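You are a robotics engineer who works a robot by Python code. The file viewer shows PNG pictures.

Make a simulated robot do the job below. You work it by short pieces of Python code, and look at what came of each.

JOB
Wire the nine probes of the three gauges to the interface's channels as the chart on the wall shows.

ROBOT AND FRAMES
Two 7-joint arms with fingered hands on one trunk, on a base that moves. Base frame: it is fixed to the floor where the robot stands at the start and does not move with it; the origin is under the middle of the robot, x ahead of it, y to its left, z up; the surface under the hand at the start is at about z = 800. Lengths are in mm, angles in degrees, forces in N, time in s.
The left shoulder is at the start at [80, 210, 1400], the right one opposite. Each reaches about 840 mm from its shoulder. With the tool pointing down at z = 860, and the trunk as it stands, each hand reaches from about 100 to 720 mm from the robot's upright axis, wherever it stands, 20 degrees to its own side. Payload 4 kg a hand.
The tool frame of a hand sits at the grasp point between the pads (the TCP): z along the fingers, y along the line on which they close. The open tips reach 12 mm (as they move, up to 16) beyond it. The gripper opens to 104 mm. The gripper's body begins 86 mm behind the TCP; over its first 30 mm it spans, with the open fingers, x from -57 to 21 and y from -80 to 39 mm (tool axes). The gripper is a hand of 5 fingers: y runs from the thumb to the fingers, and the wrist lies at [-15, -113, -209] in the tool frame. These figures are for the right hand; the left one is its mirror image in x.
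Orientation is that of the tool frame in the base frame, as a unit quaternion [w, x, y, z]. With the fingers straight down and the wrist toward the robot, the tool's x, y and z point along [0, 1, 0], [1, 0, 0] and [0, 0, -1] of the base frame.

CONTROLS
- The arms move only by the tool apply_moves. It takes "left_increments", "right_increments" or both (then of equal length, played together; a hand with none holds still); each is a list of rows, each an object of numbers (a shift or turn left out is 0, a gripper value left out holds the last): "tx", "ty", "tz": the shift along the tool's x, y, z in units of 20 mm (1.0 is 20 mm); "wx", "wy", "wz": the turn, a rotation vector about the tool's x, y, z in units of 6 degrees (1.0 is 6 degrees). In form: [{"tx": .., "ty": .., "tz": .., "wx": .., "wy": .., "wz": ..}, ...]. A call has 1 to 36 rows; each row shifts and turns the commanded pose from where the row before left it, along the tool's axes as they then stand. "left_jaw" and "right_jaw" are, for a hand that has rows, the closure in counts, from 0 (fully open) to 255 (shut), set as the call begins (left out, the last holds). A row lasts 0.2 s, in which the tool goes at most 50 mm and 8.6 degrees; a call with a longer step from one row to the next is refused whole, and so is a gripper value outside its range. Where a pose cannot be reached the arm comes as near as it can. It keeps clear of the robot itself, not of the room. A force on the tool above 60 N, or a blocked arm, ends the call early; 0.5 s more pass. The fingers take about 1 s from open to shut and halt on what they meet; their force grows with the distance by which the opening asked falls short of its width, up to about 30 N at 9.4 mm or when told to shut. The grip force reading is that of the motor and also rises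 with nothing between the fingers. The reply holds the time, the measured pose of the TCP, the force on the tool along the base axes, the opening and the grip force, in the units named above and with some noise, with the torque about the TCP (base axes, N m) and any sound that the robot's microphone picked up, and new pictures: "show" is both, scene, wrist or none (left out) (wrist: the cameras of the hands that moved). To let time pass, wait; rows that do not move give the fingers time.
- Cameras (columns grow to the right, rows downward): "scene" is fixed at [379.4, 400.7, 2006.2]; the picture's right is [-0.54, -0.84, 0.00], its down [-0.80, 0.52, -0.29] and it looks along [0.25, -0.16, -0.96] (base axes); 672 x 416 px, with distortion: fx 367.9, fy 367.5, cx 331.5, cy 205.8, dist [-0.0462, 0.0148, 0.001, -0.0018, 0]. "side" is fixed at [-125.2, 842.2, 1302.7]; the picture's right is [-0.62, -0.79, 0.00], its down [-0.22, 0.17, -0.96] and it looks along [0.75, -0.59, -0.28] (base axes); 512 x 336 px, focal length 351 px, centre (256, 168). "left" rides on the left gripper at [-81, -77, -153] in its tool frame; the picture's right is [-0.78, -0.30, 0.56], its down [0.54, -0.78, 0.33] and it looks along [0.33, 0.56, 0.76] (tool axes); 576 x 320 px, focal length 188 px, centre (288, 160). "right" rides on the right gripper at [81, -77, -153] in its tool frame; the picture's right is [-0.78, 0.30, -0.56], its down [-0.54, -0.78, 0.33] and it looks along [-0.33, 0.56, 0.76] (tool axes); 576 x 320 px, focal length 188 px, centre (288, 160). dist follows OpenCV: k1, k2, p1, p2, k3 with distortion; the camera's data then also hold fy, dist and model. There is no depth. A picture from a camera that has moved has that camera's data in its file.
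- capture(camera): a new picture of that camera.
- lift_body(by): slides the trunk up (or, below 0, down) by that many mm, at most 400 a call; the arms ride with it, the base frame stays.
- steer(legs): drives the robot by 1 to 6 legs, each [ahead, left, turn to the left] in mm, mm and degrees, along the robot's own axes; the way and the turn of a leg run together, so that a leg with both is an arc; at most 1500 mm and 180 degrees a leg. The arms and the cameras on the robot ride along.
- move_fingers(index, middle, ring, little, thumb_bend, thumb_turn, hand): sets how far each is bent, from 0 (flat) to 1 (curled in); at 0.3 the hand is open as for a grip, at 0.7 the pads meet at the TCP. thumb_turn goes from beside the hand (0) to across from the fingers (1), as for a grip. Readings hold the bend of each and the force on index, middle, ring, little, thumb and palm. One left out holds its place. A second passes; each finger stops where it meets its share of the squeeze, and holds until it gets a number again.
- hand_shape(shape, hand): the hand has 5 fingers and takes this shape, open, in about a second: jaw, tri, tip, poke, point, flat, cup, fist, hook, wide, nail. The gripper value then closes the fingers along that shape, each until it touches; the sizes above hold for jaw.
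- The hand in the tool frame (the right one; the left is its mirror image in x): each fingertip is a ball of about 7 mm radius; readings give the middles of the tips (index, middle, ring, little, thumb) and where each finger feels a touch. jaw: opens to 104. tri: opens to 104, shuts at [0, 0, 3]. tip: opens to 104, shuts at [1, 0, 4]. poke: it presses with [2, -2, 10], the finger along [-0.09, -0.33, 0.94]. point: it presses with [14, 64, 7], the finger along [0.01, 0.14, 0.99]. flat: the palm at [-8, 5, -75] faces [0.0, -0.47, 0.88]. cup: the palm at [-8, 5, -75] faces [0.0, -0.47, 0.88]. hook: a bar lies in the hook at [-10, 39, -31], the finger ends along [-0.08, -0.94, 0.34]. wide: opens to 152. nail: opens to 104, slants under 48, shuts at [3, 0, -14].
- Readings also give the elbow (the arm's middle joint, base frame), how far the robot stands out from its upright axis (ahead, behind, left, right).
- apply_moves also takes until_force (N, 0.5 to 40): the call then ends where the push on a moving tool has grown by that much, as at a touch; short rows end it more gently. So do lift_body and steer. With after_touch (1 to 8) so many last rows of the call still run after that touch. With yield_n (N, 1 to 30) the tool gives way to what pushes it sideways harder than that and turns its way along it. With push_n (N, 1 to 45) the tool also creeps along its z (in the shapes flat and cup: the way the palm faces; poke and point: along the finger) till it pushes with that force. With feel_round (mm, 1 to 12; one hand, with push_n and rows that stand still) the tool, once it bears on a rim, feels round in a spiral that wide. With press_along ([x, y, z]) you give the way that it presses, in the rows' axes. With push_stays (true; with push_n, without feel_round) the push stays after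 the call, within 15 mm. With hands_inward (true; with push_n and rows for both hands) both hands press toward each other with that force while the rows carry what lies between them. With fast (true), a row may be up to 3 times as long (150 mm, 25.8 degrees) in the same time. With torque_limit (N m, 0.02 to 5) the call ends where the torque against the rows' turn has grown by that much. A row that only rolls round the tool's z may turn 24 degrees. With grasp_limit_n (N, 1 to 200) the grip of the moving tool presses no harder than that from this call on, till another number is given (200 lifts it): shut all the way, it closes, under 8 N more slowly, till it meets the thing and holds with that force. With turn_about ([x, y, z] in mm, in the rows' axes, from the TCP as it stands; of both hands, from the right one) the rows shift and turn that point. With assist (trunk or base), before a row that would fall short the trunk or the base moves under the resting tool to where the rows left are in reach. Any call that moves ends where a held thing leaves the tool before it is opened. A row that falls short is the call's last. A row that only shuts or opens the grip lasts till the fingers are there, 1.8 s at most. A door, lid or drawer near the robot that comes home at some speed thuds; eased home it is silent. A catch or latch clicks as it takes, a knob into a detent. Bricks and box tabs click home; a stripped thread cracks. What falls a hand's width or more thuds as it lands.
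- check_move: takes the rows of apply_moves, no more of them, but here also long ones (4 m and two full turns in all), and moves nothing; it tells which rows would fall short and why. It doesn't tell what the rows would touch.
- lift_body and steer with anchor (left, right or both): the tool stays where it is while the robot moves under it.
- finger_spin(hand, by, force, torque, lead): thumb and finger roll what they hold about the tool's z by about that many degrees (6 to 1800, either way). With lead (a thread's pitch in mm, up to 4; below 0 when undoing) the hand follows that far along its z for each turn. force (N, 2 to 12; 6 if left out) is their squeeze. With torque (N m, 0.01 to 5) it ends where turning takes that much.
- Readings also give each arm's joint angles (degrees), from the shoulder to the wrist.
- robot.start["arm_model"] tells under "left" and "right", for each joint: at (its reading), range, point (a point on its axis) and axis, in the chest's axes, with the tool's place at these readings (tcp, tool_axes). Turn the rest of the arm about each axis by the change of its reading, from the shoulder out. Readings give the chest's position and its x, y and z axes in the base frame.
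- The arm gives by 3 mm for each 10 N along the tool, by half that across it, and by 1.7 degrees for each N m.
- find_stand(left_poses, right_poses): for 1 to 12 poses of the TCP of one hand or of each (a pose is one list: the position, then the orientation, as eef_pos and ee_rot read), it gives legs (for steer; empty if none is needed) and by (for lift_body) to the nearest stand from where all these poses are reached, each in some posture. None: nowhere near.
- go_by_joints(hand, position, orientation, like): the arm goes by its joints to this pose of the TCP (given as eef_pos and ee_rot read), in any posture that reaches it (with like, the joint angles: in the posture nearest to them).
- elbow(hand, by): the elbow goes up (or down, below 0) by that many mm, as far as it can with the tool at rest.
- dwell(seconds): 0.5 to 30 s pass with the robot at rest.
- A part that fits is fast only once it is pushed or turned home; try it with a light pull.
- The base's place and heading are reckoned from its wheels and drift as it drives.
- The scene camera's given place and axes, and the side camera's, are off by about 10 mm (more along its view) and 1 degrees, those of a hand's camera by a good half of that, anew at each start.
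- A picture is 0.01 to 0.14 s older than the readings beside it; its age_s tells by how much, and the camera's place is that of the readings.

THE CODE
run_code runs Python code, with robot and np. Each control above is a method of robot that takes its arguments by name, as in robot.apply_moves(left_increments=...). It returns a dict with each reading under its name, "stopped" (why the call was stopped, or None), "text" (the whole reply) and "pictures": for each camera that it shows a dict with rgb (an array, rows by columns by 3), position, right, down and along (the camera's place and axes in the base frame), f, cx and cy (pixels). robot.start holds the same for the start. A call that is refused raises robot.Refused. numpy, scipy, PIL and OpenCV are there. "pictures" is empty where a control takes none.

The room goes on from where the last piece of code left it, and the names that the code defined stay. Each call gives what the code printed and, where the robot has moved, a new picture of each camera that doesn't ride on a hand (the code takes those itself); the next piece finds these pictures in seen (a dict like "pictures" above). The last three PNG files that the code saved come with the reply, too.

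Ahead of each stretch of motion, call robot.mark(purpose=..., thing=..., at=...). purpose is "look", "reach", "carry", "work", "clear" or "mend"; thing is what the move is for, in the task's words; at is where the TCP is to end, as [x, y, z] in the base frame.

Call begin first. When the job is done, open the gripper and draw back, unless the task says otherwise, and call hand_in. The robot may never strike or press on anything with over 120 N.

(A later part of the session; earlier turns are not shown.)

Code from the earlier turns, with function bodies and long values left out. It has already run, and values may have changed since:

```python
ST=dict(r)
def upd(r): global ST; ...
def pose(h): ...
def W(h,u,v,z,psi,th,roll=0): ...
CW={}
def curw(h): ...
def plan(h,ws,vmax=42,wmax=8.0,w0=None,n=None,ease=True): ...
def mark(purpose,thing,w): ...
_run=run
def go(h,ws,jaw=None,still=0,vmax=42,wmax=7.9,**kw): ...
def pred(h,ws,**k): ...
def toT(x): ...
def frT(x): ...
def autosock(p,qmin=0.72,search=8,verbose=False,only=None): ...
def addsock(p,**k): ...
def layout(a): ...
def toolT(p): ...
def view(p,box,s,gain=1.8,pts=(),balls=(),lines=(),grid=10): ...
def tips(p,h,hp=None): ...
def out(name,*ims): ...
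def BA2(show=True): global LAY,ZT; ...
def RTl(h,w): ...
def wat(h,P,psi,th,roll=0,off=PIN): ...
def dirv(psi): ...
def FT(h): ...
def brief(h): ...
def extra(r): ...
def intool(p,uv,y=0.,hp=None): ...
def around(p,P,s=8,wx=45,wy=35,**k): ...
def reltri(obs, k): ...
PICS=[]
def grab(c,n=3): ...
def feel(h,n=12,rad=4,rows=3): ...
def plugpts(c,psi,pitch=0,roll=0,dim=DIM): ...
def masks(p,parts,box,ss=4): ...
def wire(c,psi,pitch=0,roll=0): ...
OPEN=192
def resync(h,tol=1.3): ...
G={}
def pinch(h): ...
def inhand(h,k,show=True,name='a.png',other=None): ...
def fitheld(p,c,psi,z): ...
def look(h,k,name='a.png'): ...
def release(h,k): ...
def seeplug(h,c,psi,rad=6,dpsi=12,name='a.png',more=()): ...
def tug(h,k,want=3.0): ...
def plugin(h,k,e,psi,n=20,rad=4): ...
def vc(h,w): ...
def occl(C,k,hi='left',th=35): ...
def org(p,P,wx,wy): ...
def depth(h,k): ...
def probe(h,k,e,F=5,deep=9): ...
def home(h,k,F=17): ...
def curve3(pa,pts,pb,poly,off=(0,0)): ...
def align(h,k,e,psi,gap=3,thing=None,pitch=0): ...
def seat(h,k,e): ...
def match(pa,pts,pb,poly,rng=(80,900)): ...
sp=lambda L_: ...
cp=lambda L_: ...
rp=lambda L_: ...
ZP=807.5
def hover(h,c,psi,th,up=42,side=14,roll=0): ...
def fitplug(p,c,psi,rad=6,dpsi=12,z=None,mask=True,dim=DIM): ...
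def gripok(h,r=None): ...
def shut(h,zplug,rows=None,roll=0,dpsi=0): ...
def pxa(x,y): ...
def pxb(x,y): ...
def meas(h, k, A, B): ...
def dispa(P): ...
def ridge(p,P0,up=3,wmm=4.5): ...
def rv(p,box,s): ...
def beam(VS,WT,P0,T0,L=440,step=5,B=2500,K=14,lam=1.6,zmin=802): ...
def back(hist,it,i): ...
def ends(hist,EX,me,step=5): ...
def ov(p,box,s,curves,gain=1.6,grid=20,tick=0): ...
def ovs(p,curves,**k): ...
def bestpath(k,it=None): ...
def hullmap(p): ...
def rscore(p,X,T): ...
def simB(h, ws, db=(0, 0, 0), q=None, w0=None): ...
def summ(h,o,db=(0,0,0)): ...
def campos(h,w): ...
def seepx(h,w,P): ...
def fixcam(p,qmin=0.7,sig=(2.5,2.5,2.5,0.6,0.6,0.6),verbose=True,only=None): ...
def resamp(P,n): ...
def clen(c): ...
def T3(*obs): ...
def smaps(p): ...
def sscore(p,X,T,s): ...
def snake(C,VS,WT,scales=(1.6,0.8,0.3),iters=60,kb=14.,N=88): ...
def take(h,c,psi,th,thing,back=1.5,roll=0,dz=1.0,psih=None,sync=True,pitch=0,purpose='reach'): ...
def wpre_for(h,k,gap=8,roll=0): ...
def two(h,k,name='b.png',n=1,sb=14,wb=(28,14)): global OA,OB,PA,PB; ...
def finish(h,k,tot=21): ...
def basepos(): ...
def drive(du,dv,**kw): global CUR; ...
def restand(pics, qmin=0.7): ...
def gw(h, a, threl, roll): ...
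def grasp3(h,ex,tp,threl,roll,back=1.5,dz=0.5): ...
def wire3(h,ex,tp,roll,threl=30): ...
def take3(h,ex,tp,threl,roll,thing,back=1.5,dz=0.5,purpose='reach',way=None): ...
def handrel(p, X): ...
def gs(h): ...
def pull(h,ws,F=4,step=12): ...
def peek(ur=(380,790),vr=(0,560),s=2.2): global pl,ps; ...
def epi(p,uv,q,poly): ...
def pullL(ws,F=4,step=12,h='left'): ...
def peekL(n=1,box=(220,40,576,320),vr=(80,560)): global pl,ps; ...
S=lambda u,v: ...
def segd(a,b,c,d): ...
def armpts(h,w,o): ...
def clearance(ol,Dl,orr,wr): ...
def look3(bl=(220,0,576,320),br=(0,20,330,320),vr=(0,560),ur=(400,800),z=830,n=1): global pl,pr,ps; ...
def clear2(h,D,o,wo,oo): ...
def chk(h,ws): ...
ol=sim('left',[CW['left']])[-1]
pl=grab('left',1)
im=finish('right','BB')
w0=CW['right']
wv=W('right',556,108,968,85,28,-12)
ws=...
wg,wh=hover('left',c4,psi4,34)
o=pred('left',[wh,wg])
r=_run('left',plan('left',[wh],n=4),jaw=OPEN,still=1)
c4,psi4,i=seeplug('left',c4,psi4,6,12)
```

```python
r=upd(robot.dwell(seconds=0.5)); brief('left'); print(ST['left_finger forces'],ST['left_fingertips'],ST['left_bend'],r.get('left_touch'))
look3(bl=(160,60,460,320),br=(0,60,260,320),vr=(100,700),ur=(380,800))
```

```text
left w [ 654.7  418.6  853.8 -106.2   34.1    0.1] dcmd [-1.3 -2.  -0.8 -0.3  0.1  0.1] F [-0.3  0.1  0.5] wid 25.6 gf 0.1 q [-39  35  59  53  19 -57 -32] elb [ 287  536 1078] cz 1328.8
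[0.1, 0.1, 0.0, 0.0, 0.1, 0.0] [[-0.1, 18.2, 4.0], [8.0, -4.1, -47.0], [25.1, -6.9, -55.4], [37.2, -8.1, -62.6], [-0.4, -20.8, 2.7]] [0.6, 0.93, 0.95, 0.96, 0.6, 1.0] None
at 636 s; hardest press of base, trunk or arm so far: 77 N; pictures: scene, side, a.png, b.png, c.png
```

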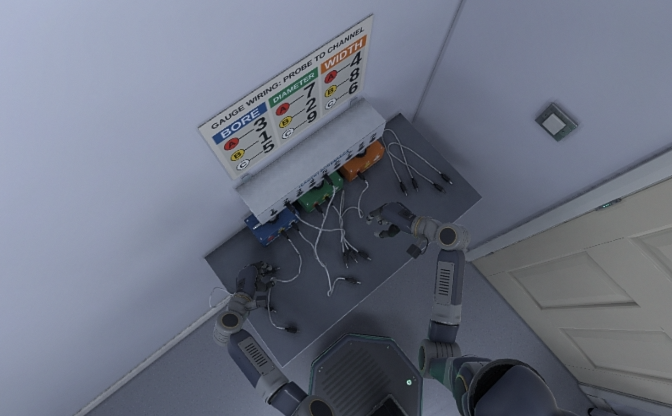

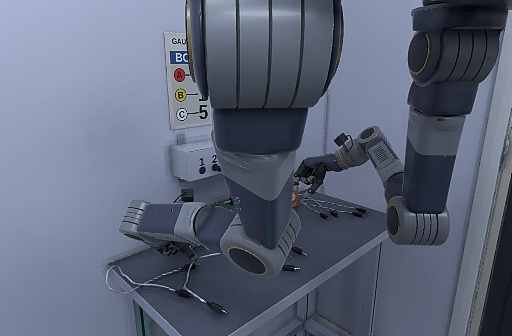

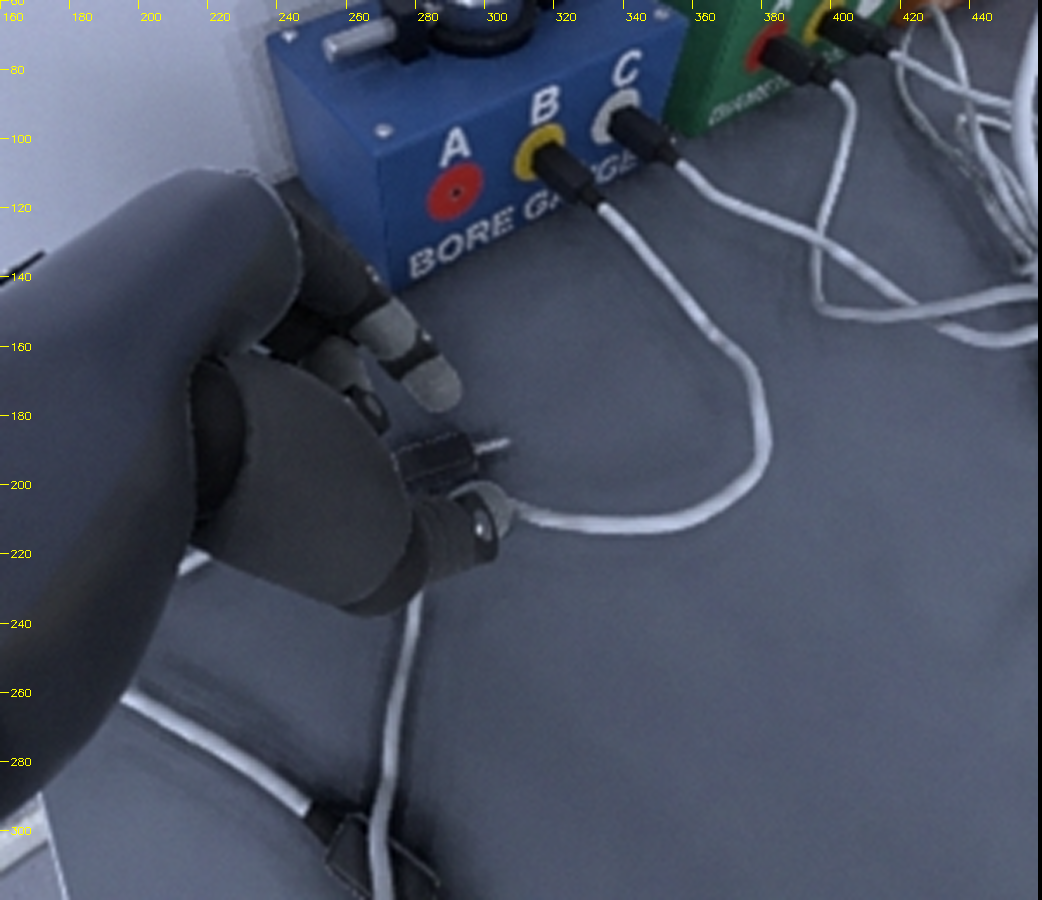

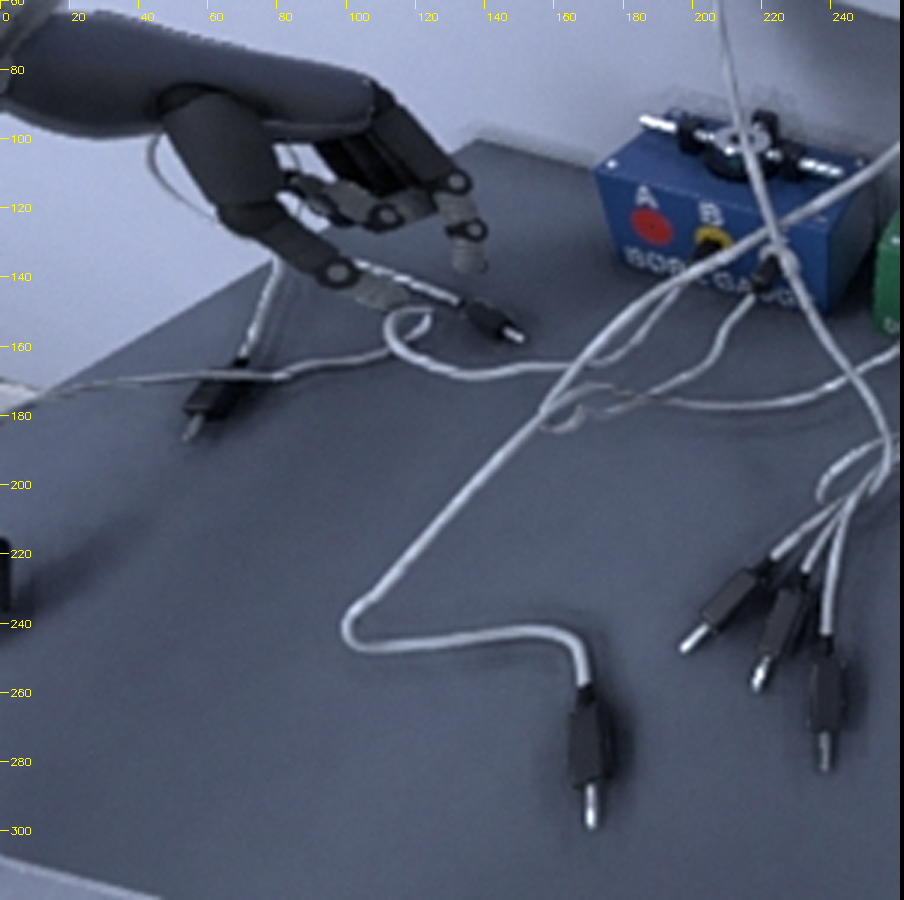

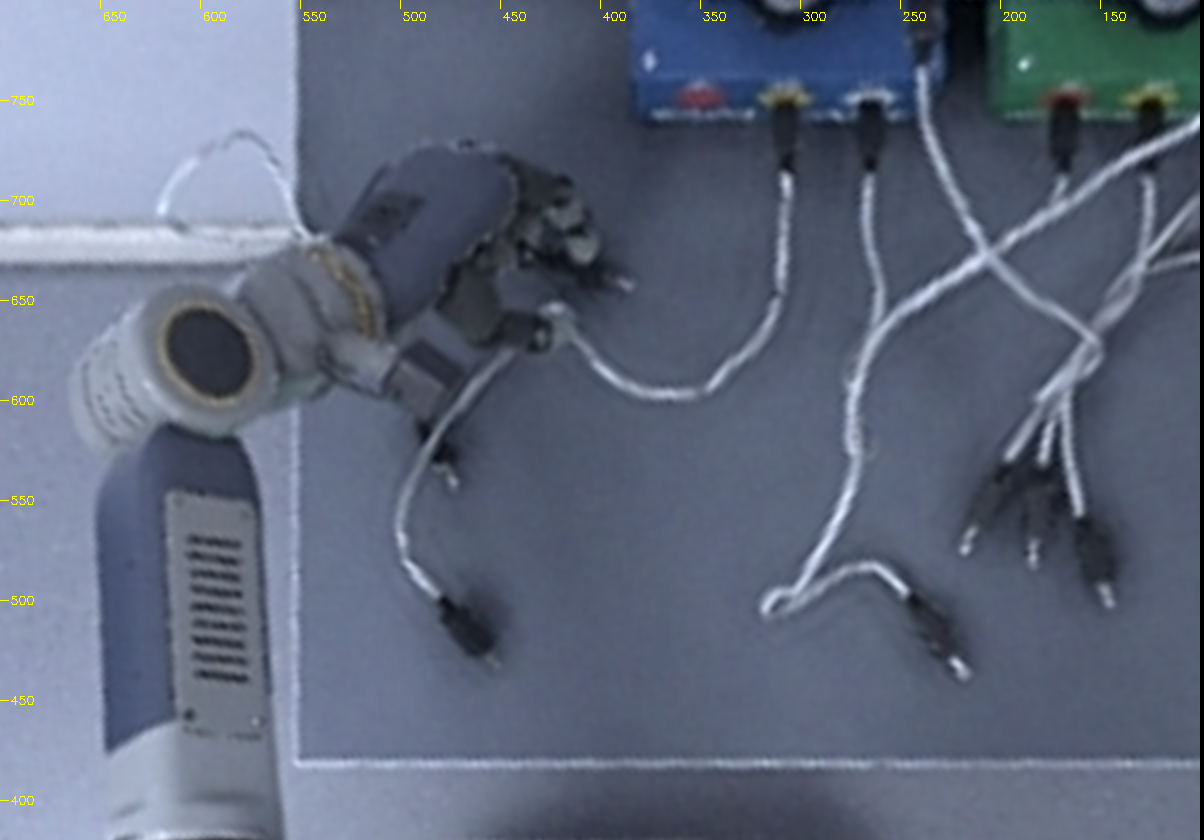

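```python
pr=grab('right',3); pl=grab('left',2); ps=grab('scene',3); pd=grab('side',2); fixcam(pr); fixcam(pl)
t,R=pose('left'); tips=[toT(t+R@np.array(f)) for f in ST['left_fingertips']]; print(tips)
out('a.png',view(pr,(85,120,160,180),14,gain=1.8,grid=10,balls=[(tips[4],7),(tips[0],7)]))
out('b.png',around(pd,tips[4],16,35,25,gain=2,grid=10,balls=[(tips[4],7),(tips[0],7)]))
out('c.png',around(ps,tips[4],16,35,25,gain=2,grid=10,balls=[(tips[4],7),(tips[0],7)]))
cR=[(140,167),(125,165),(115,161),(111,155),(114,151),(120,150),(124,152),(122,157),(110,161),(90,165),(80,168),(60,168)]
for uv in [(345,213),(325,212),(310,208)]: print(uv,epi(pl,uv,pr,cR[:5]))
for uv in [(280,235),(276,260),(272,290)]: print(uv,epi(pl,uv,pr,cR[6:]))
```

```text
right 9 nz [ 1.7 -0.   0.1  0.1  0.1  0.1] rms 0.1
left 1 nz [ 0.9 -0.3 -0.1  0.1  0.2  0.1] rms 0.01
[array([671.5, 411.3, 850.6]), array([659.9, 451.4, 888.2]), array([662.5, 470.3, 885.6]), array([665.2, 484.2, 884.8]), array([634.2, 422.6, 851.8])]
(345, 213) (array([606.4, 387.2, 847.8]), 0.0)
(325, 212) (array([621.9, 393.5, 823.8]), 0.1)
(310, 208) (array([640.1, 397. , 800.4]), 0.0)
(280, 235) (array([632.8, 444.1, 806.4]), 0.1)
(276, 260) (array([614.4, 460.3, 809. ]), 0.0)
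(272, 290) (array([595.6, 476.3, 809.3]), 0.1)
at 636 s; hardest press of base, trunk or arm so far: 77 N; pictures: a.png, b.png, c.png
```

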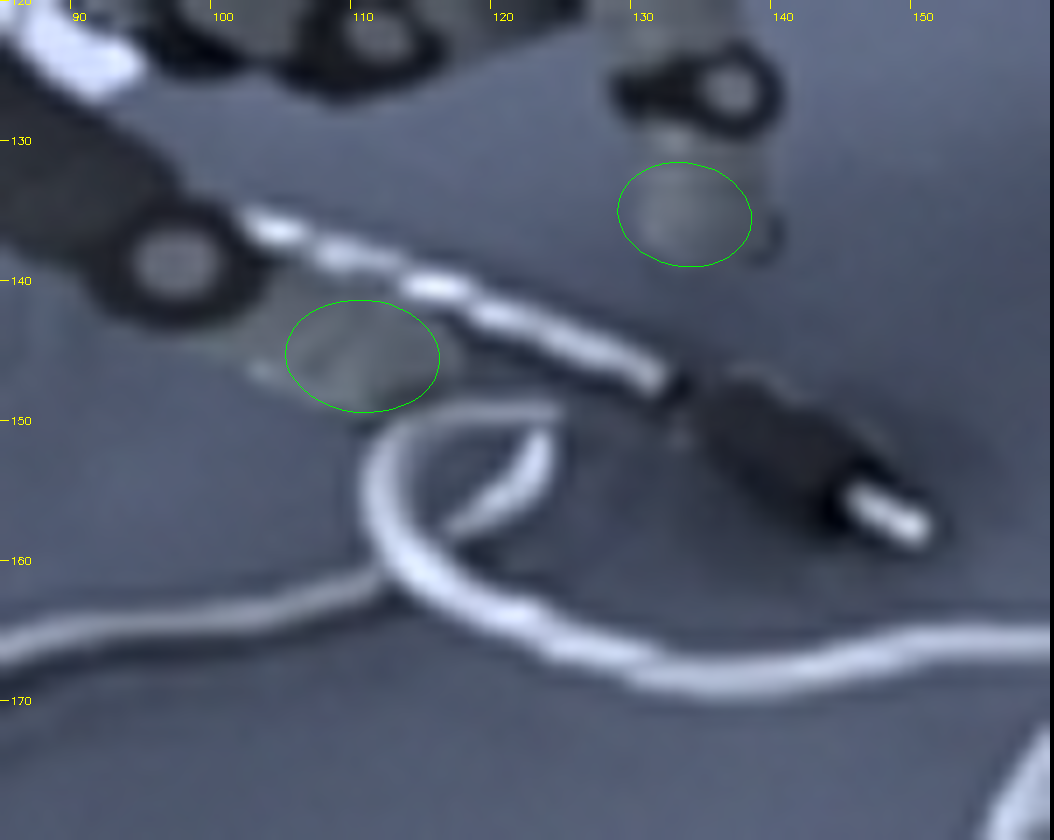

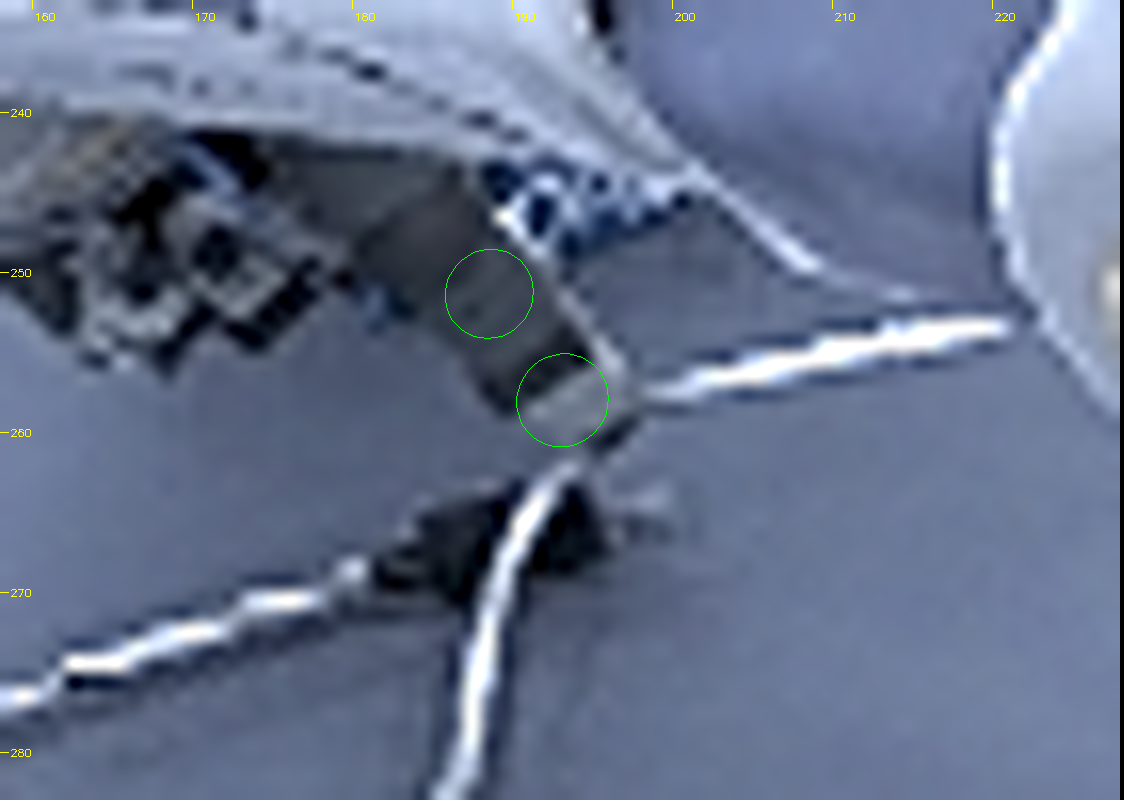

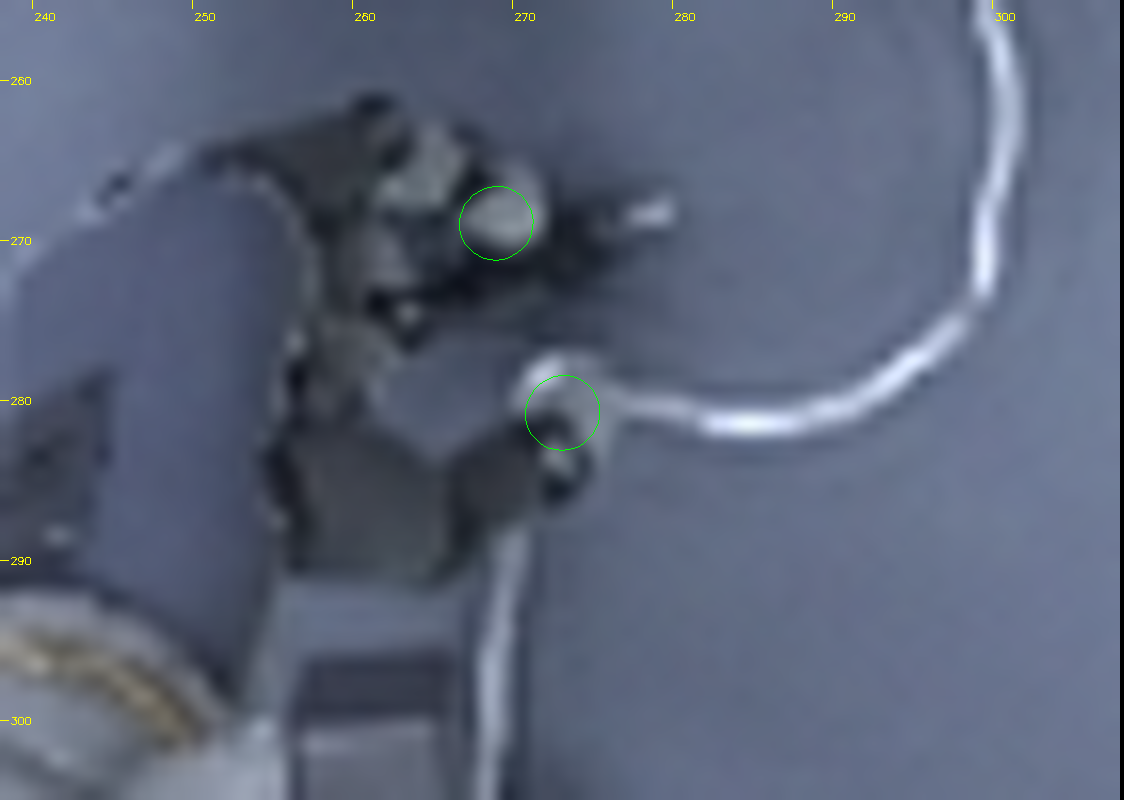

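```python
c4,psi4,i=seeplug('left',np.array([669,412.8,ZP]),-106,4,8)
print(fitplug(pr,c4,psi4,4,8),fitplug(ps,c4,psi4,4,8))
```

```text
plug [668.4 414.2 807.5] -103.3 {'score': 0.99, 'vis': 0.65}
(array([668.4, 410.2, 807.5]), -106.19110756317278, {'score': 0.96, 'vis': 1.0}) (array([669. , 411.1, 807.5]), -107.79620625509412, {'score': 1.57, 'vis': 1.0})
at 636 s; hardest press of base, trunk or arm so far: 77 N; pictures: a.png
```

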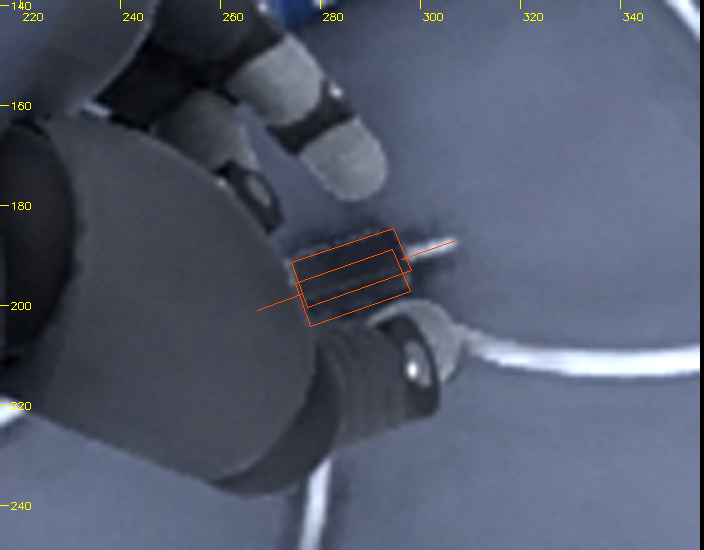

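```python
c4=np.array([668.4,413.6,ZP]); psi4=-105
wg=wat('left',c4+[0,0,1]-dirv(psi4)*1.5,psi4,34,0)
mark('reach',"plug for BORE A",wg)
r=_run('left',np.array([wg+[-4,2,52,0,0,0],wg+[9,-1,50,0,0,0],wg+[9,-2,34,0,0,0],wg+[4,-1,24,0,0,0]]))
p1=grab('left',1)
take('left',c4,psi4,34,"plug for BORE A",dz=0.8,sync=False)
pl=grab('left',1); pr=grab('right',1)
out('a.png',view(p1,(230,140,400,270),4,gain=1.8,grid=0),view(pl,(230,140,400,270),4,gain=1.8,grid=0))
out('b.png',view(pr,(70,110,190,190),8,gain=1.8,grid=0))
```

```text
left w [ 671.9  414.4  836.9 -105.1   34.    -0. ] dcmd [-1.5 -1.7  1.3 -0.1 -0.  -0. ] F [ 0.3 -0.5 -0.6] wid 25.6 gf 0.1 q [-34  38  58  44  18 -52 -35] elb [ 310  537 1089] cz 1328.8
left w [ 669.3  416.9  814.  -105.    34.2    0. ] dcmd [-0.  -0.1  2.6  0.   0.2  0. ] F [ 1.2 -1.   1.8] wid 25.7 gf 0.0 q [-32  38  58  38  20 -49 -39] elb [ 312  544 1092] cz 1328.9
trim [ 0.   0.1 -2.6 -0.  -0.  -0. ]
grip 6.9 [1.0, 0.0, 0.1, 0.0, 0.6, 0.0] [[-2.3, 1.1, 5.2], None, None, None, [-1.6, -12.9, 3.6]] [-0.4  2.1  6.8]
Traceback (most recent call last):
  File "code212", line 6, in <module>
    take('left',c4,psi4,34,"plug for BORE A",dz=0.8,sync=False)
    ~~~~^^^^^^^^^^^^^^^^^^^^^^^^^^^^^^^^^^^^^^^^^^^^^^^^^^^^^^^
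  File "code126", line 19, in take
    shut(h,c[2]-ax[2]*back,rows,roll,float((psi-psih+180)%360-180)); G[h]['th']-=pitch; G[h]['back']=back
    ~~~~^^^^^^^^^^^^^^^^^^^^^^^^^^^^^^^^^^^^^^^^^^^^^^^^^^^^^^^^^^^
  File "code85", line 8, in shut
    if not gripok(h): raise Halt('no grip')
                      ^^^^^^^^^^^^^^^^^^^^^
Halt: no grip
at 640 s; hardest press of base, trunk or arm so far: 77 N; pictures: scene, side
```

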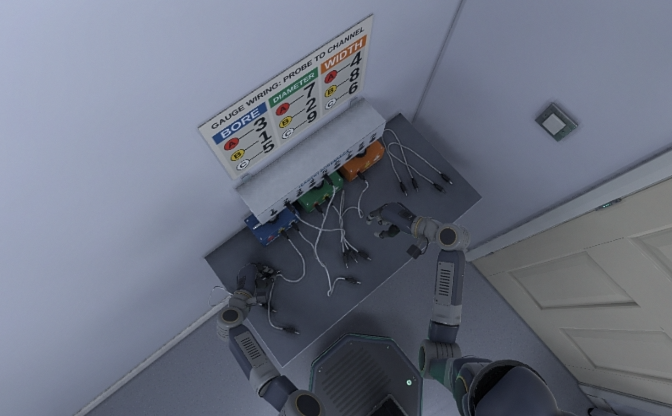

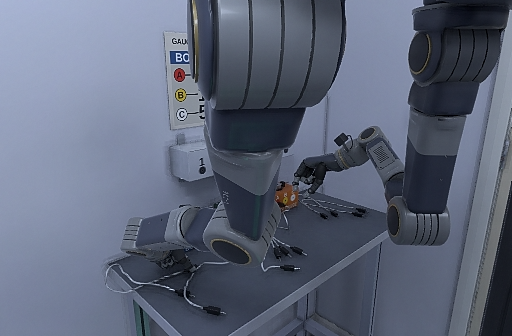

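```python
r=upd(robot.dwell(seconds=0.5)); brief('left'); print(ST['left_finger forces'],ST['left_fingertips'],ST['left_bend'],r.get('left_touch'))
pl=grab('left',1); pr=grab('right',1); pd=grab('side',1)
t,R=pose('left'); tips=[toT(t+R@np.array(f)) for f in ST['left_fingertips']]; print(tips)
out('a.png',view(p1,(230,140,400,270),4,gain=1.8,grid=0),view(pl,(230,140,400,270),4,gain=1.8,grid=0))
out('b.png',view(pr,(70,110,190,190),8,gain=1.8,grid=0))
out('c.png',around(pd,tips[4],10,55,35,gain=2,grid=10))
```

```text
left w [ 668.2  418.   811.5 -105.1   34.1   -0.4] dcmd [-1.2  0.9  2.8 -0.1  0.1 -0.4] F [-2.7  2.2  6.6] wid 0.9 gf 30.0 q [-31  38  58  38  20 -48 -39] elb [ 316  547 1090] cz 1329.1
[28.7, 0.1, 0.1, 0.0, 28.4, 0.0] [[-2.9, 2.5, 4.1], [8.7, -3.3, -54.4], [24.9, -6.5, -62.4], [36.0, -7.9, -68.1], [-2.2, -17.5, 2.7]] [0.7, 0.98, 1.0, 1.0, 0.62, 1.0] [[-2.2, -1.1, 3.7], None, None, None, [-2.4, -14.5, 3.3]]
[array([669.4, 412.9, 809.7]), array([675.2, 455.2, 851.7]), array([676.7, 473.4, 849.2]), array([678.6, 485.7, 847.7]), array([650.4, 419.4, 810.6])]
at 641 s; hardest press of base, trunk or arm so far: 77 N; pictures: scene, side, a.png, b.png, c.png
```

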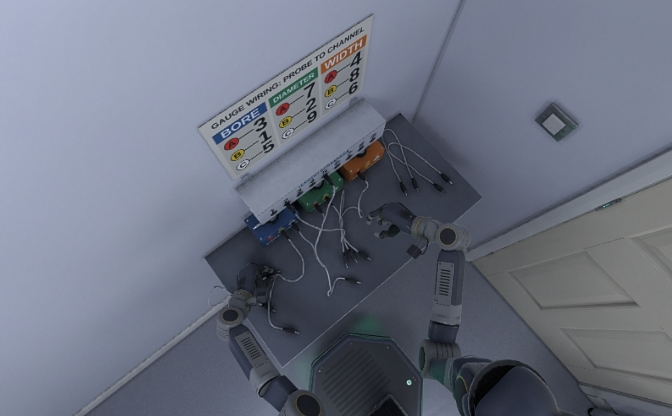

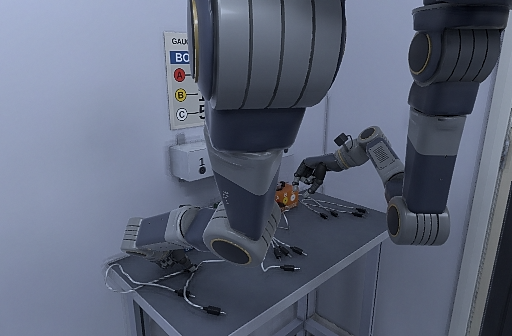

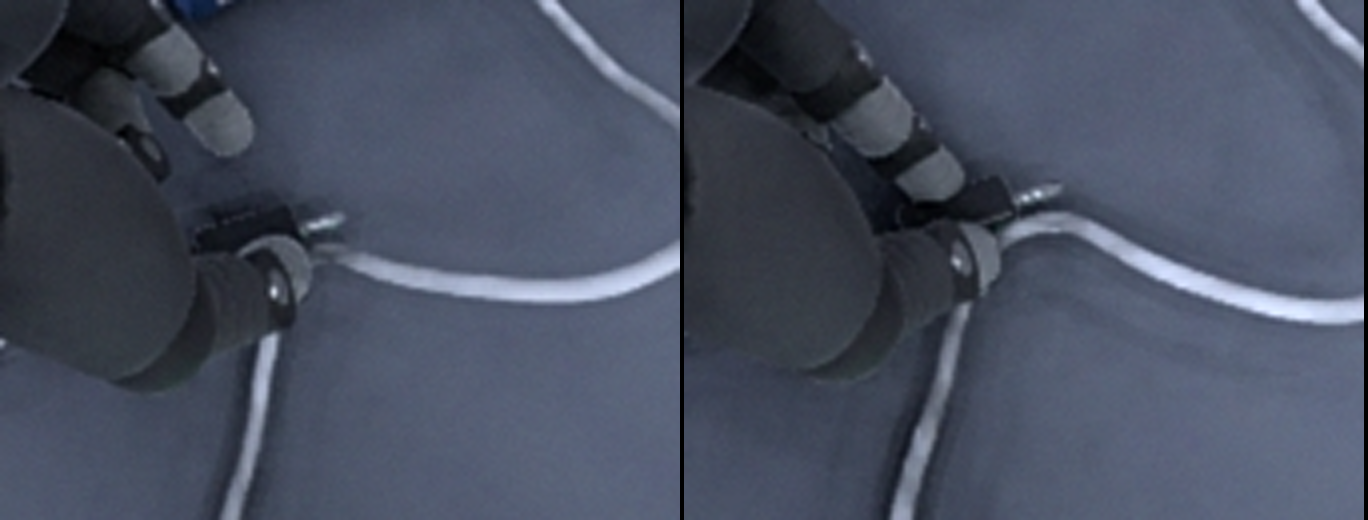

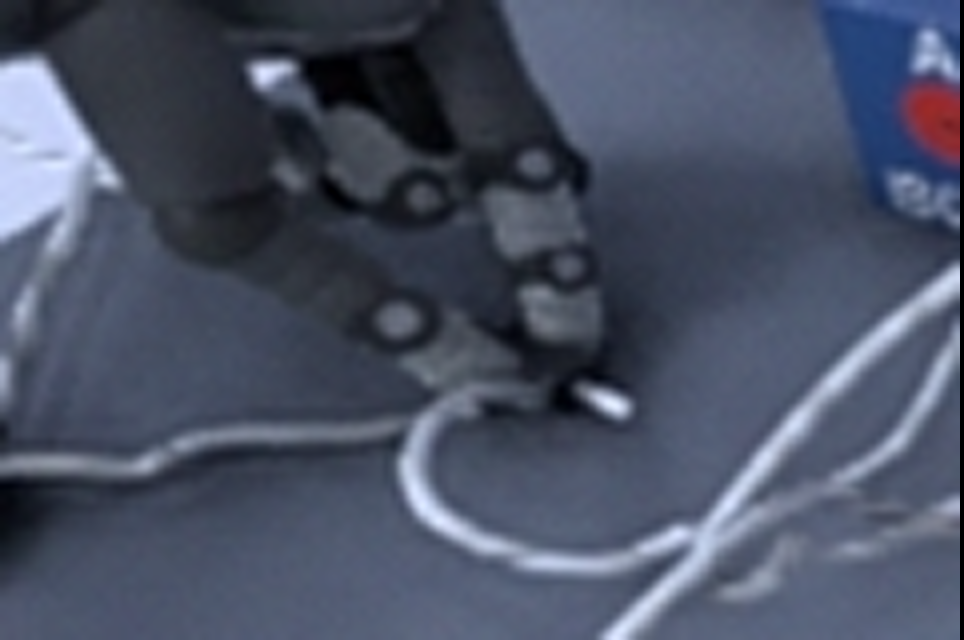

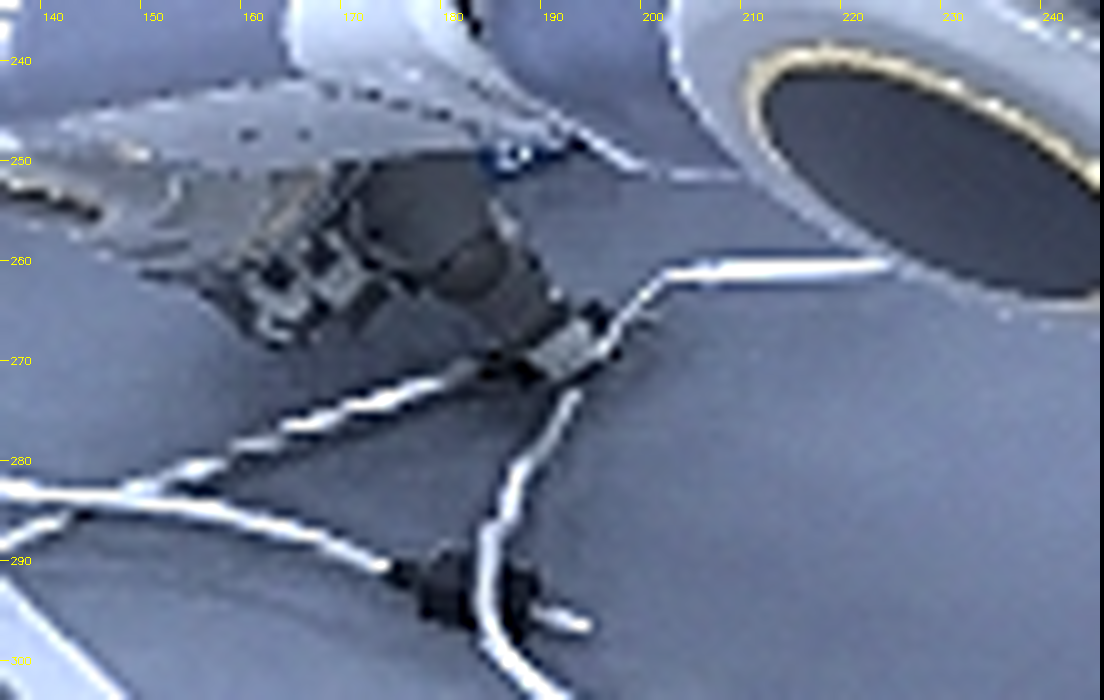

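```python
t,R=pose('left'); P=toT(t+R@pinch('left')); G['left']=dict(th=34.,dz=2.3,roll=0,dpsi=0,back=1.5)
w0=CW['left'].copy(); mark('carry',"plug to BORE A",wpre_for('left','BA',9,-12))
r=go('left',[w0+[1,0,20,0,0,0],w0+[6,-4,48,6,0,0]],vmax=25); gs('left'); print(ST['left_fingertips'])
pl=grab('left',1); pr=grab('right',1)
out('a.png',view(pl,(230,120,400,270),6,gain=1.8,grid=0))
out('b.png',view(pr,(70,100,190,190),8,gain=1.8,grid=0))
```

```text
left w [673.9 413.  856.4 -99.3  33.7  -0.4] dcmd [-1.4 -0.1 -0.3 -0.3 -0.3 -0.4] F [-0.3 -0.8  0. ] wid 0.6 gf 30.3 q [-42  37  61  53  15 -51 -26] elb [ 289  524 1082] cz 1328.9
grip True [-0.2, 0.9, 3.5] [3.0, -10.5, 3.5] 28.9 F [-0.3 -0.8  0. ]
[[-1.8, 4.1, 3.8], [8.0, -1.7, -59.3], [25.1, -3.9, -66.2], [36.8, -5.6, -70.3], [4.9, -14.9, 2.4]]
at 643 s; hardest press of base, trunk or arm so far: 77 N; pictures: scene, side, a.png, b.png
```

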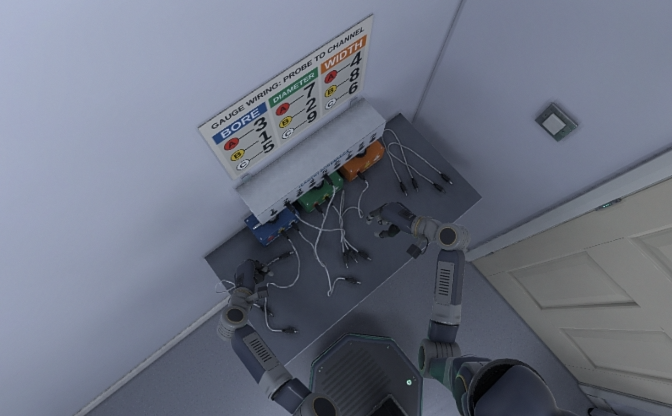

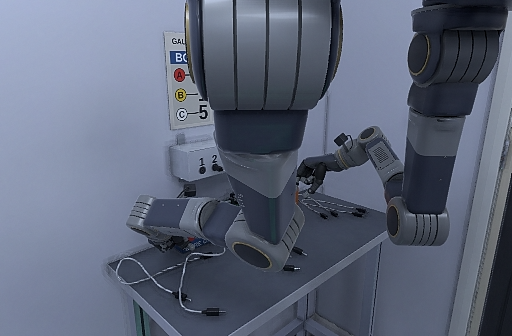

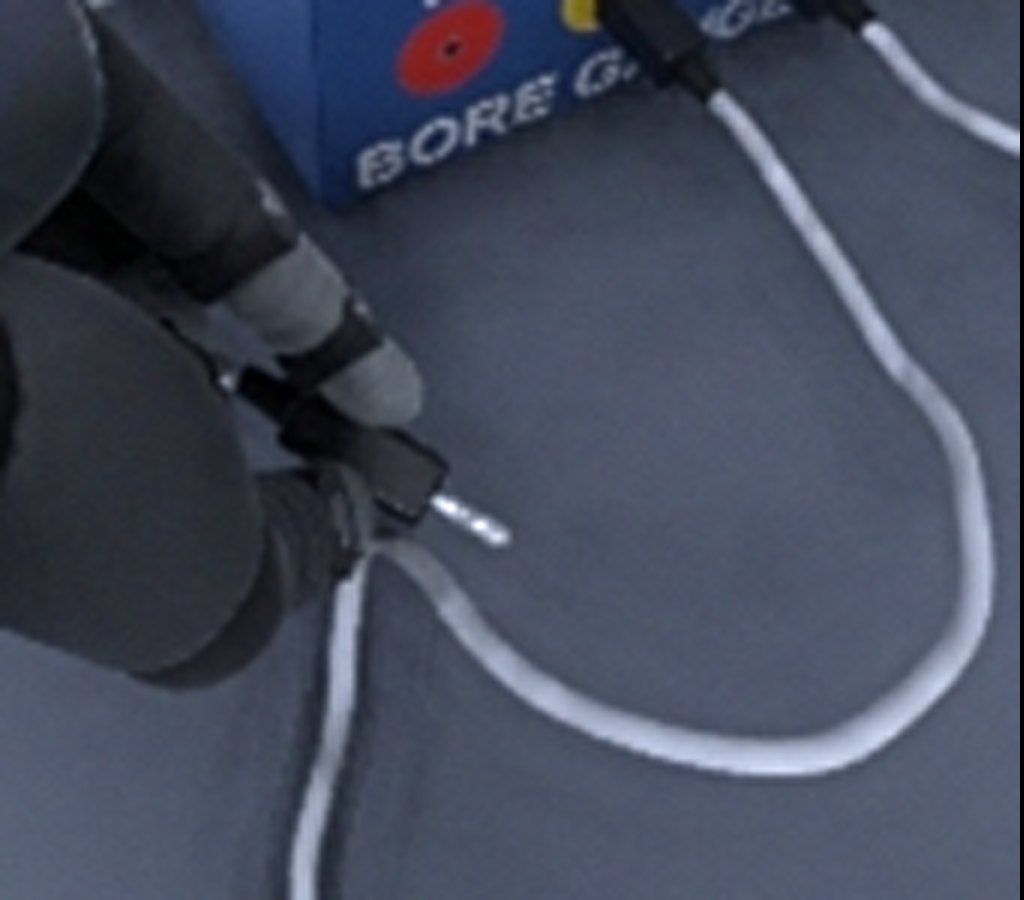

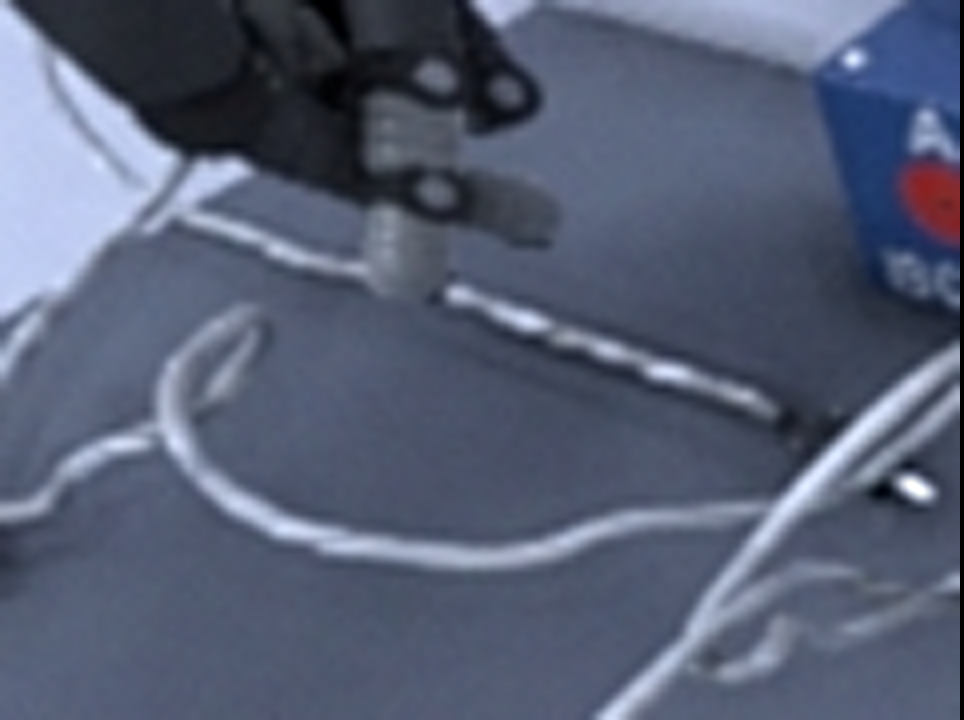

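```python
look3(bl=(160,20,480,320),br=(0,60,260,320),vr=(150,700),ur=(380,800))
print(ST['left_fingertips'])
```

```text
[[-1.8, 4.1, 3.8], [8.0, -1.7, -59.3], [25.1, -3.9, -66.2], [36.8, -5.6, -70.3], [4.9, -14.9, 2.4]]
at 643 s; hardest press of base, trunk or arm so far: 77 N; pictures: a.png, b.png, c.png
```

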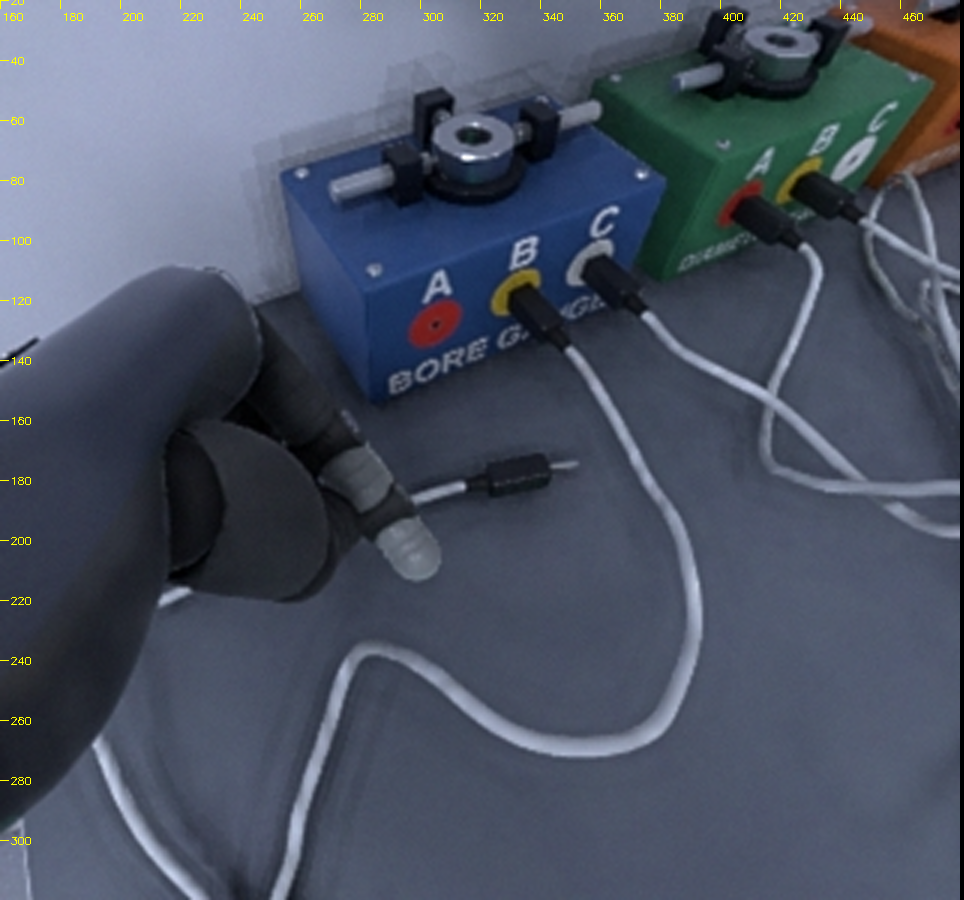

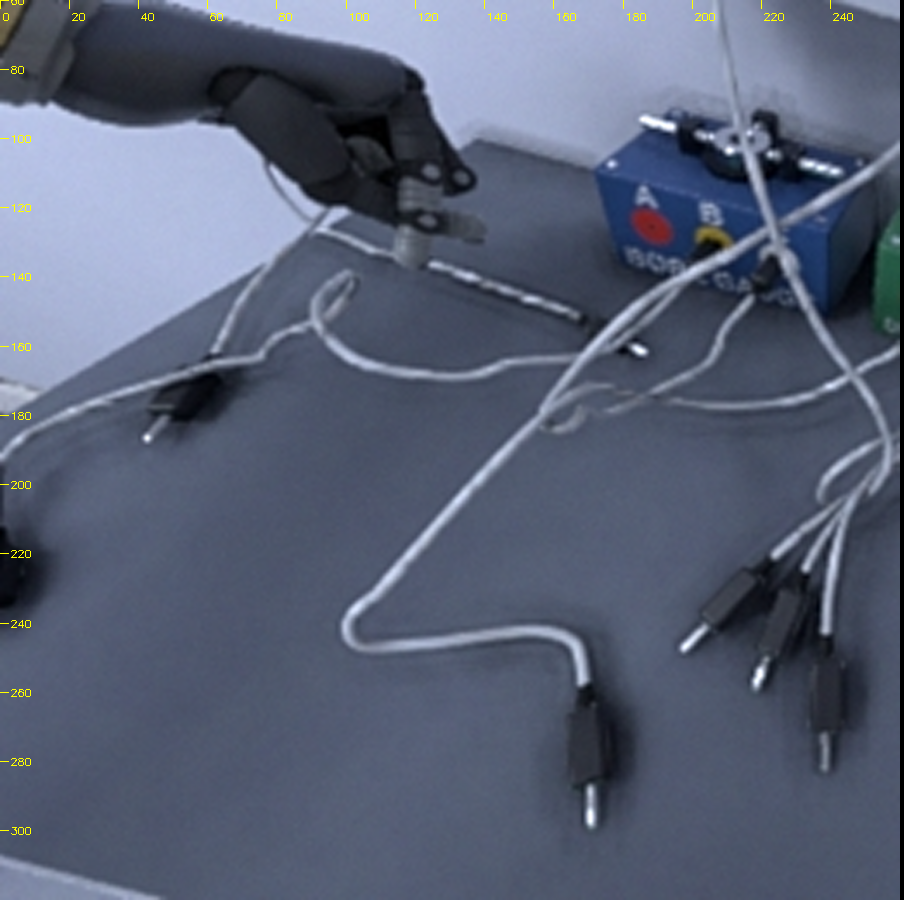

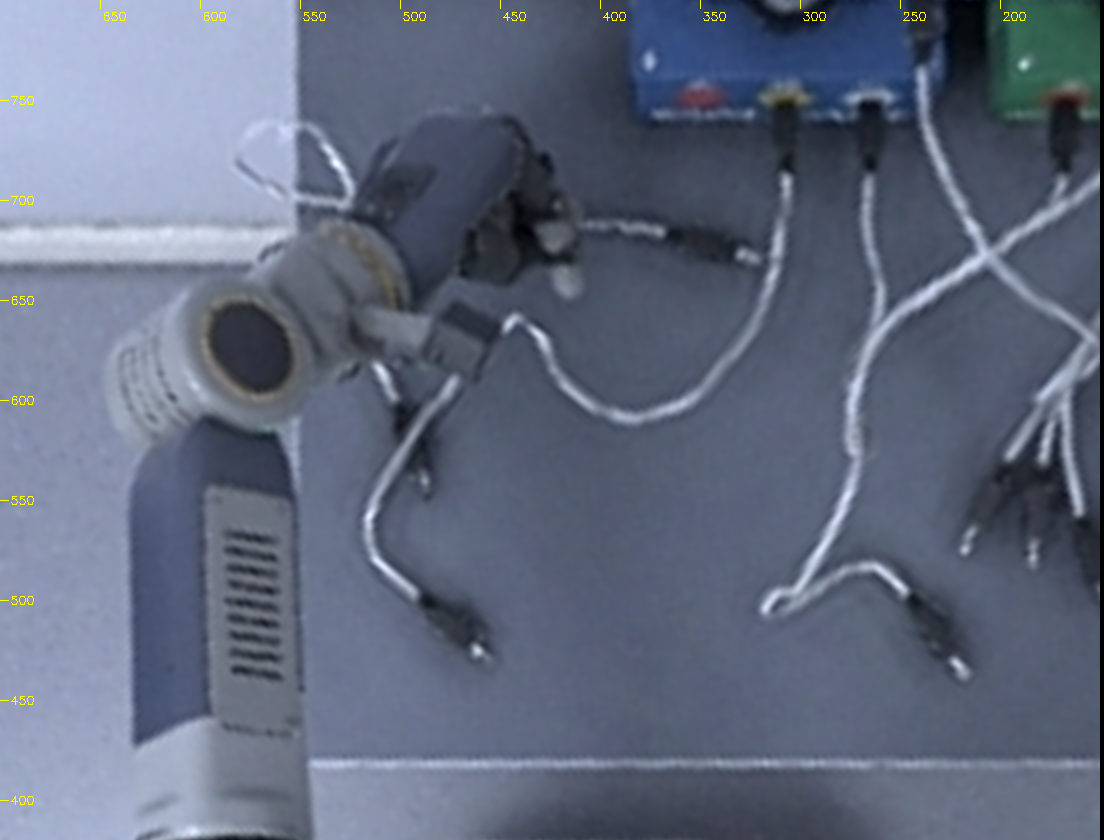

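```python
c4,psi4,i=fitplug(pl,np.array([680,347,ZP]),-103,8,15); print(c4,psi4,i)
resync('left')
wg,wh=hover('left',c4,psi4,34,up=44,side=10)
mark('mend',"take the plug for BORE A again",wg)
r=_run('left',plan('left',[wh],n=4),jaw=OPEN,still=3); print(ST['left_fingertips'],ST['left_finger forces'])
c4,psi4,i=seeplug('left',c4,psi4,6,12)
```

```text
[681.2 347.4 807.5] -104.78607284299449 {'score': 1.1, 'vis': 1.0}
left w [ 672.7  352.6  859.  -104.5   34.1    0.2] dcmd [ 0.1 -1.4  2.4  0.3  0.1  0.2] F [ 0.5 -0.6 -0.6] wid 24.6 gf 0.1 q [-42  41  58  44  13 -47 -26] elb [ 301  513 1097] cz 1328.9
[[-0.3, 19.9, 3.7], [8.9, -3.5, -47.3], [24.8, -6.3, -55.1], [36.1, -7.5, -62.4], [0.2, -21.3, 3.4]] [0.0, 0.0, 0.0, 0.0, 0.0, 0.0]
plug [685.7 345.1 807.5] -114.8 {'score': 0.93, 'vis': 0.64}
at 645 s; hardest press of base, trunk or arm so far: 77 N; pictures: scene, side, a.png
```

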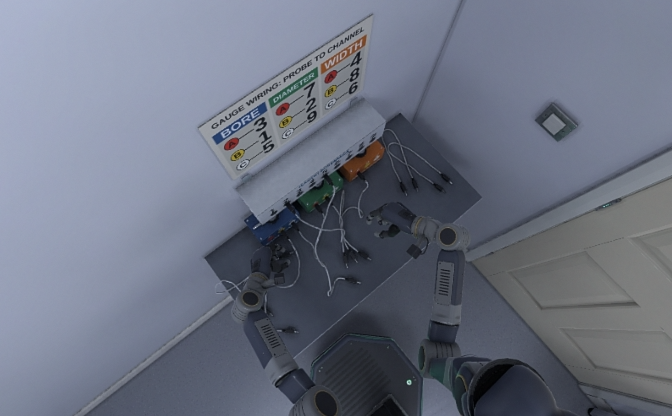

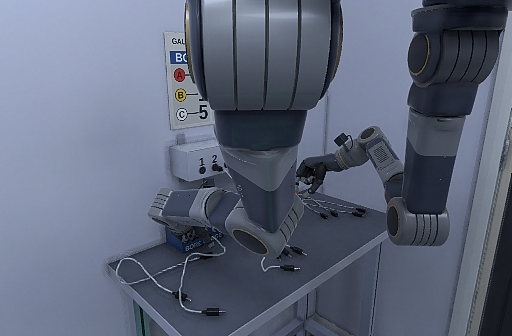

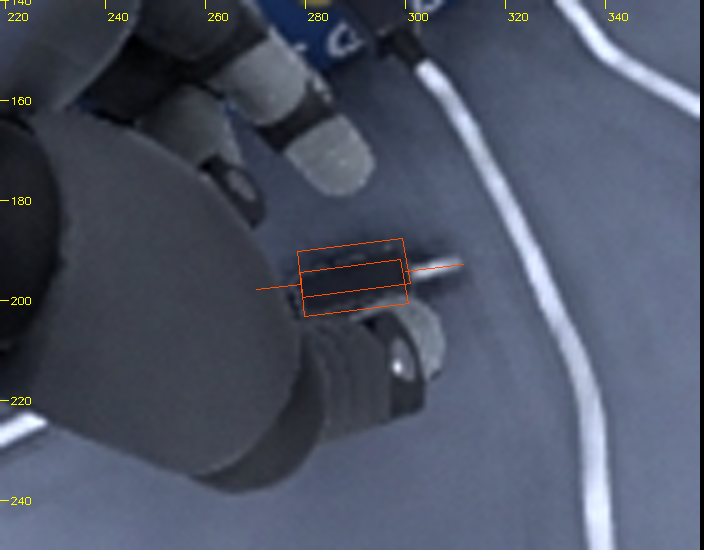

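```python
p=PICS[-1]; c4,psi4,i=fitplug(p,np.array([681.2,347.4,ZP]),-104.8,1.5,3); print(c4,psi4,i)
out('a.png',around(p,c4,9,40,30,lines=wire(c4,psi4),gain=2.4,grid=0),around(p,c4,9,40,30,lines=wire(np.array([681.2,347.4,ZP]),-104.8),gain=2.4,grid=0))
```

```text
[685.3 345.4 807.5] -114.1767652060611 {'score': 0.94, 'vis': 0.62}
at 645 s; hardest press of base, trunk or arm so far: 77 N; pictures: a.png
```

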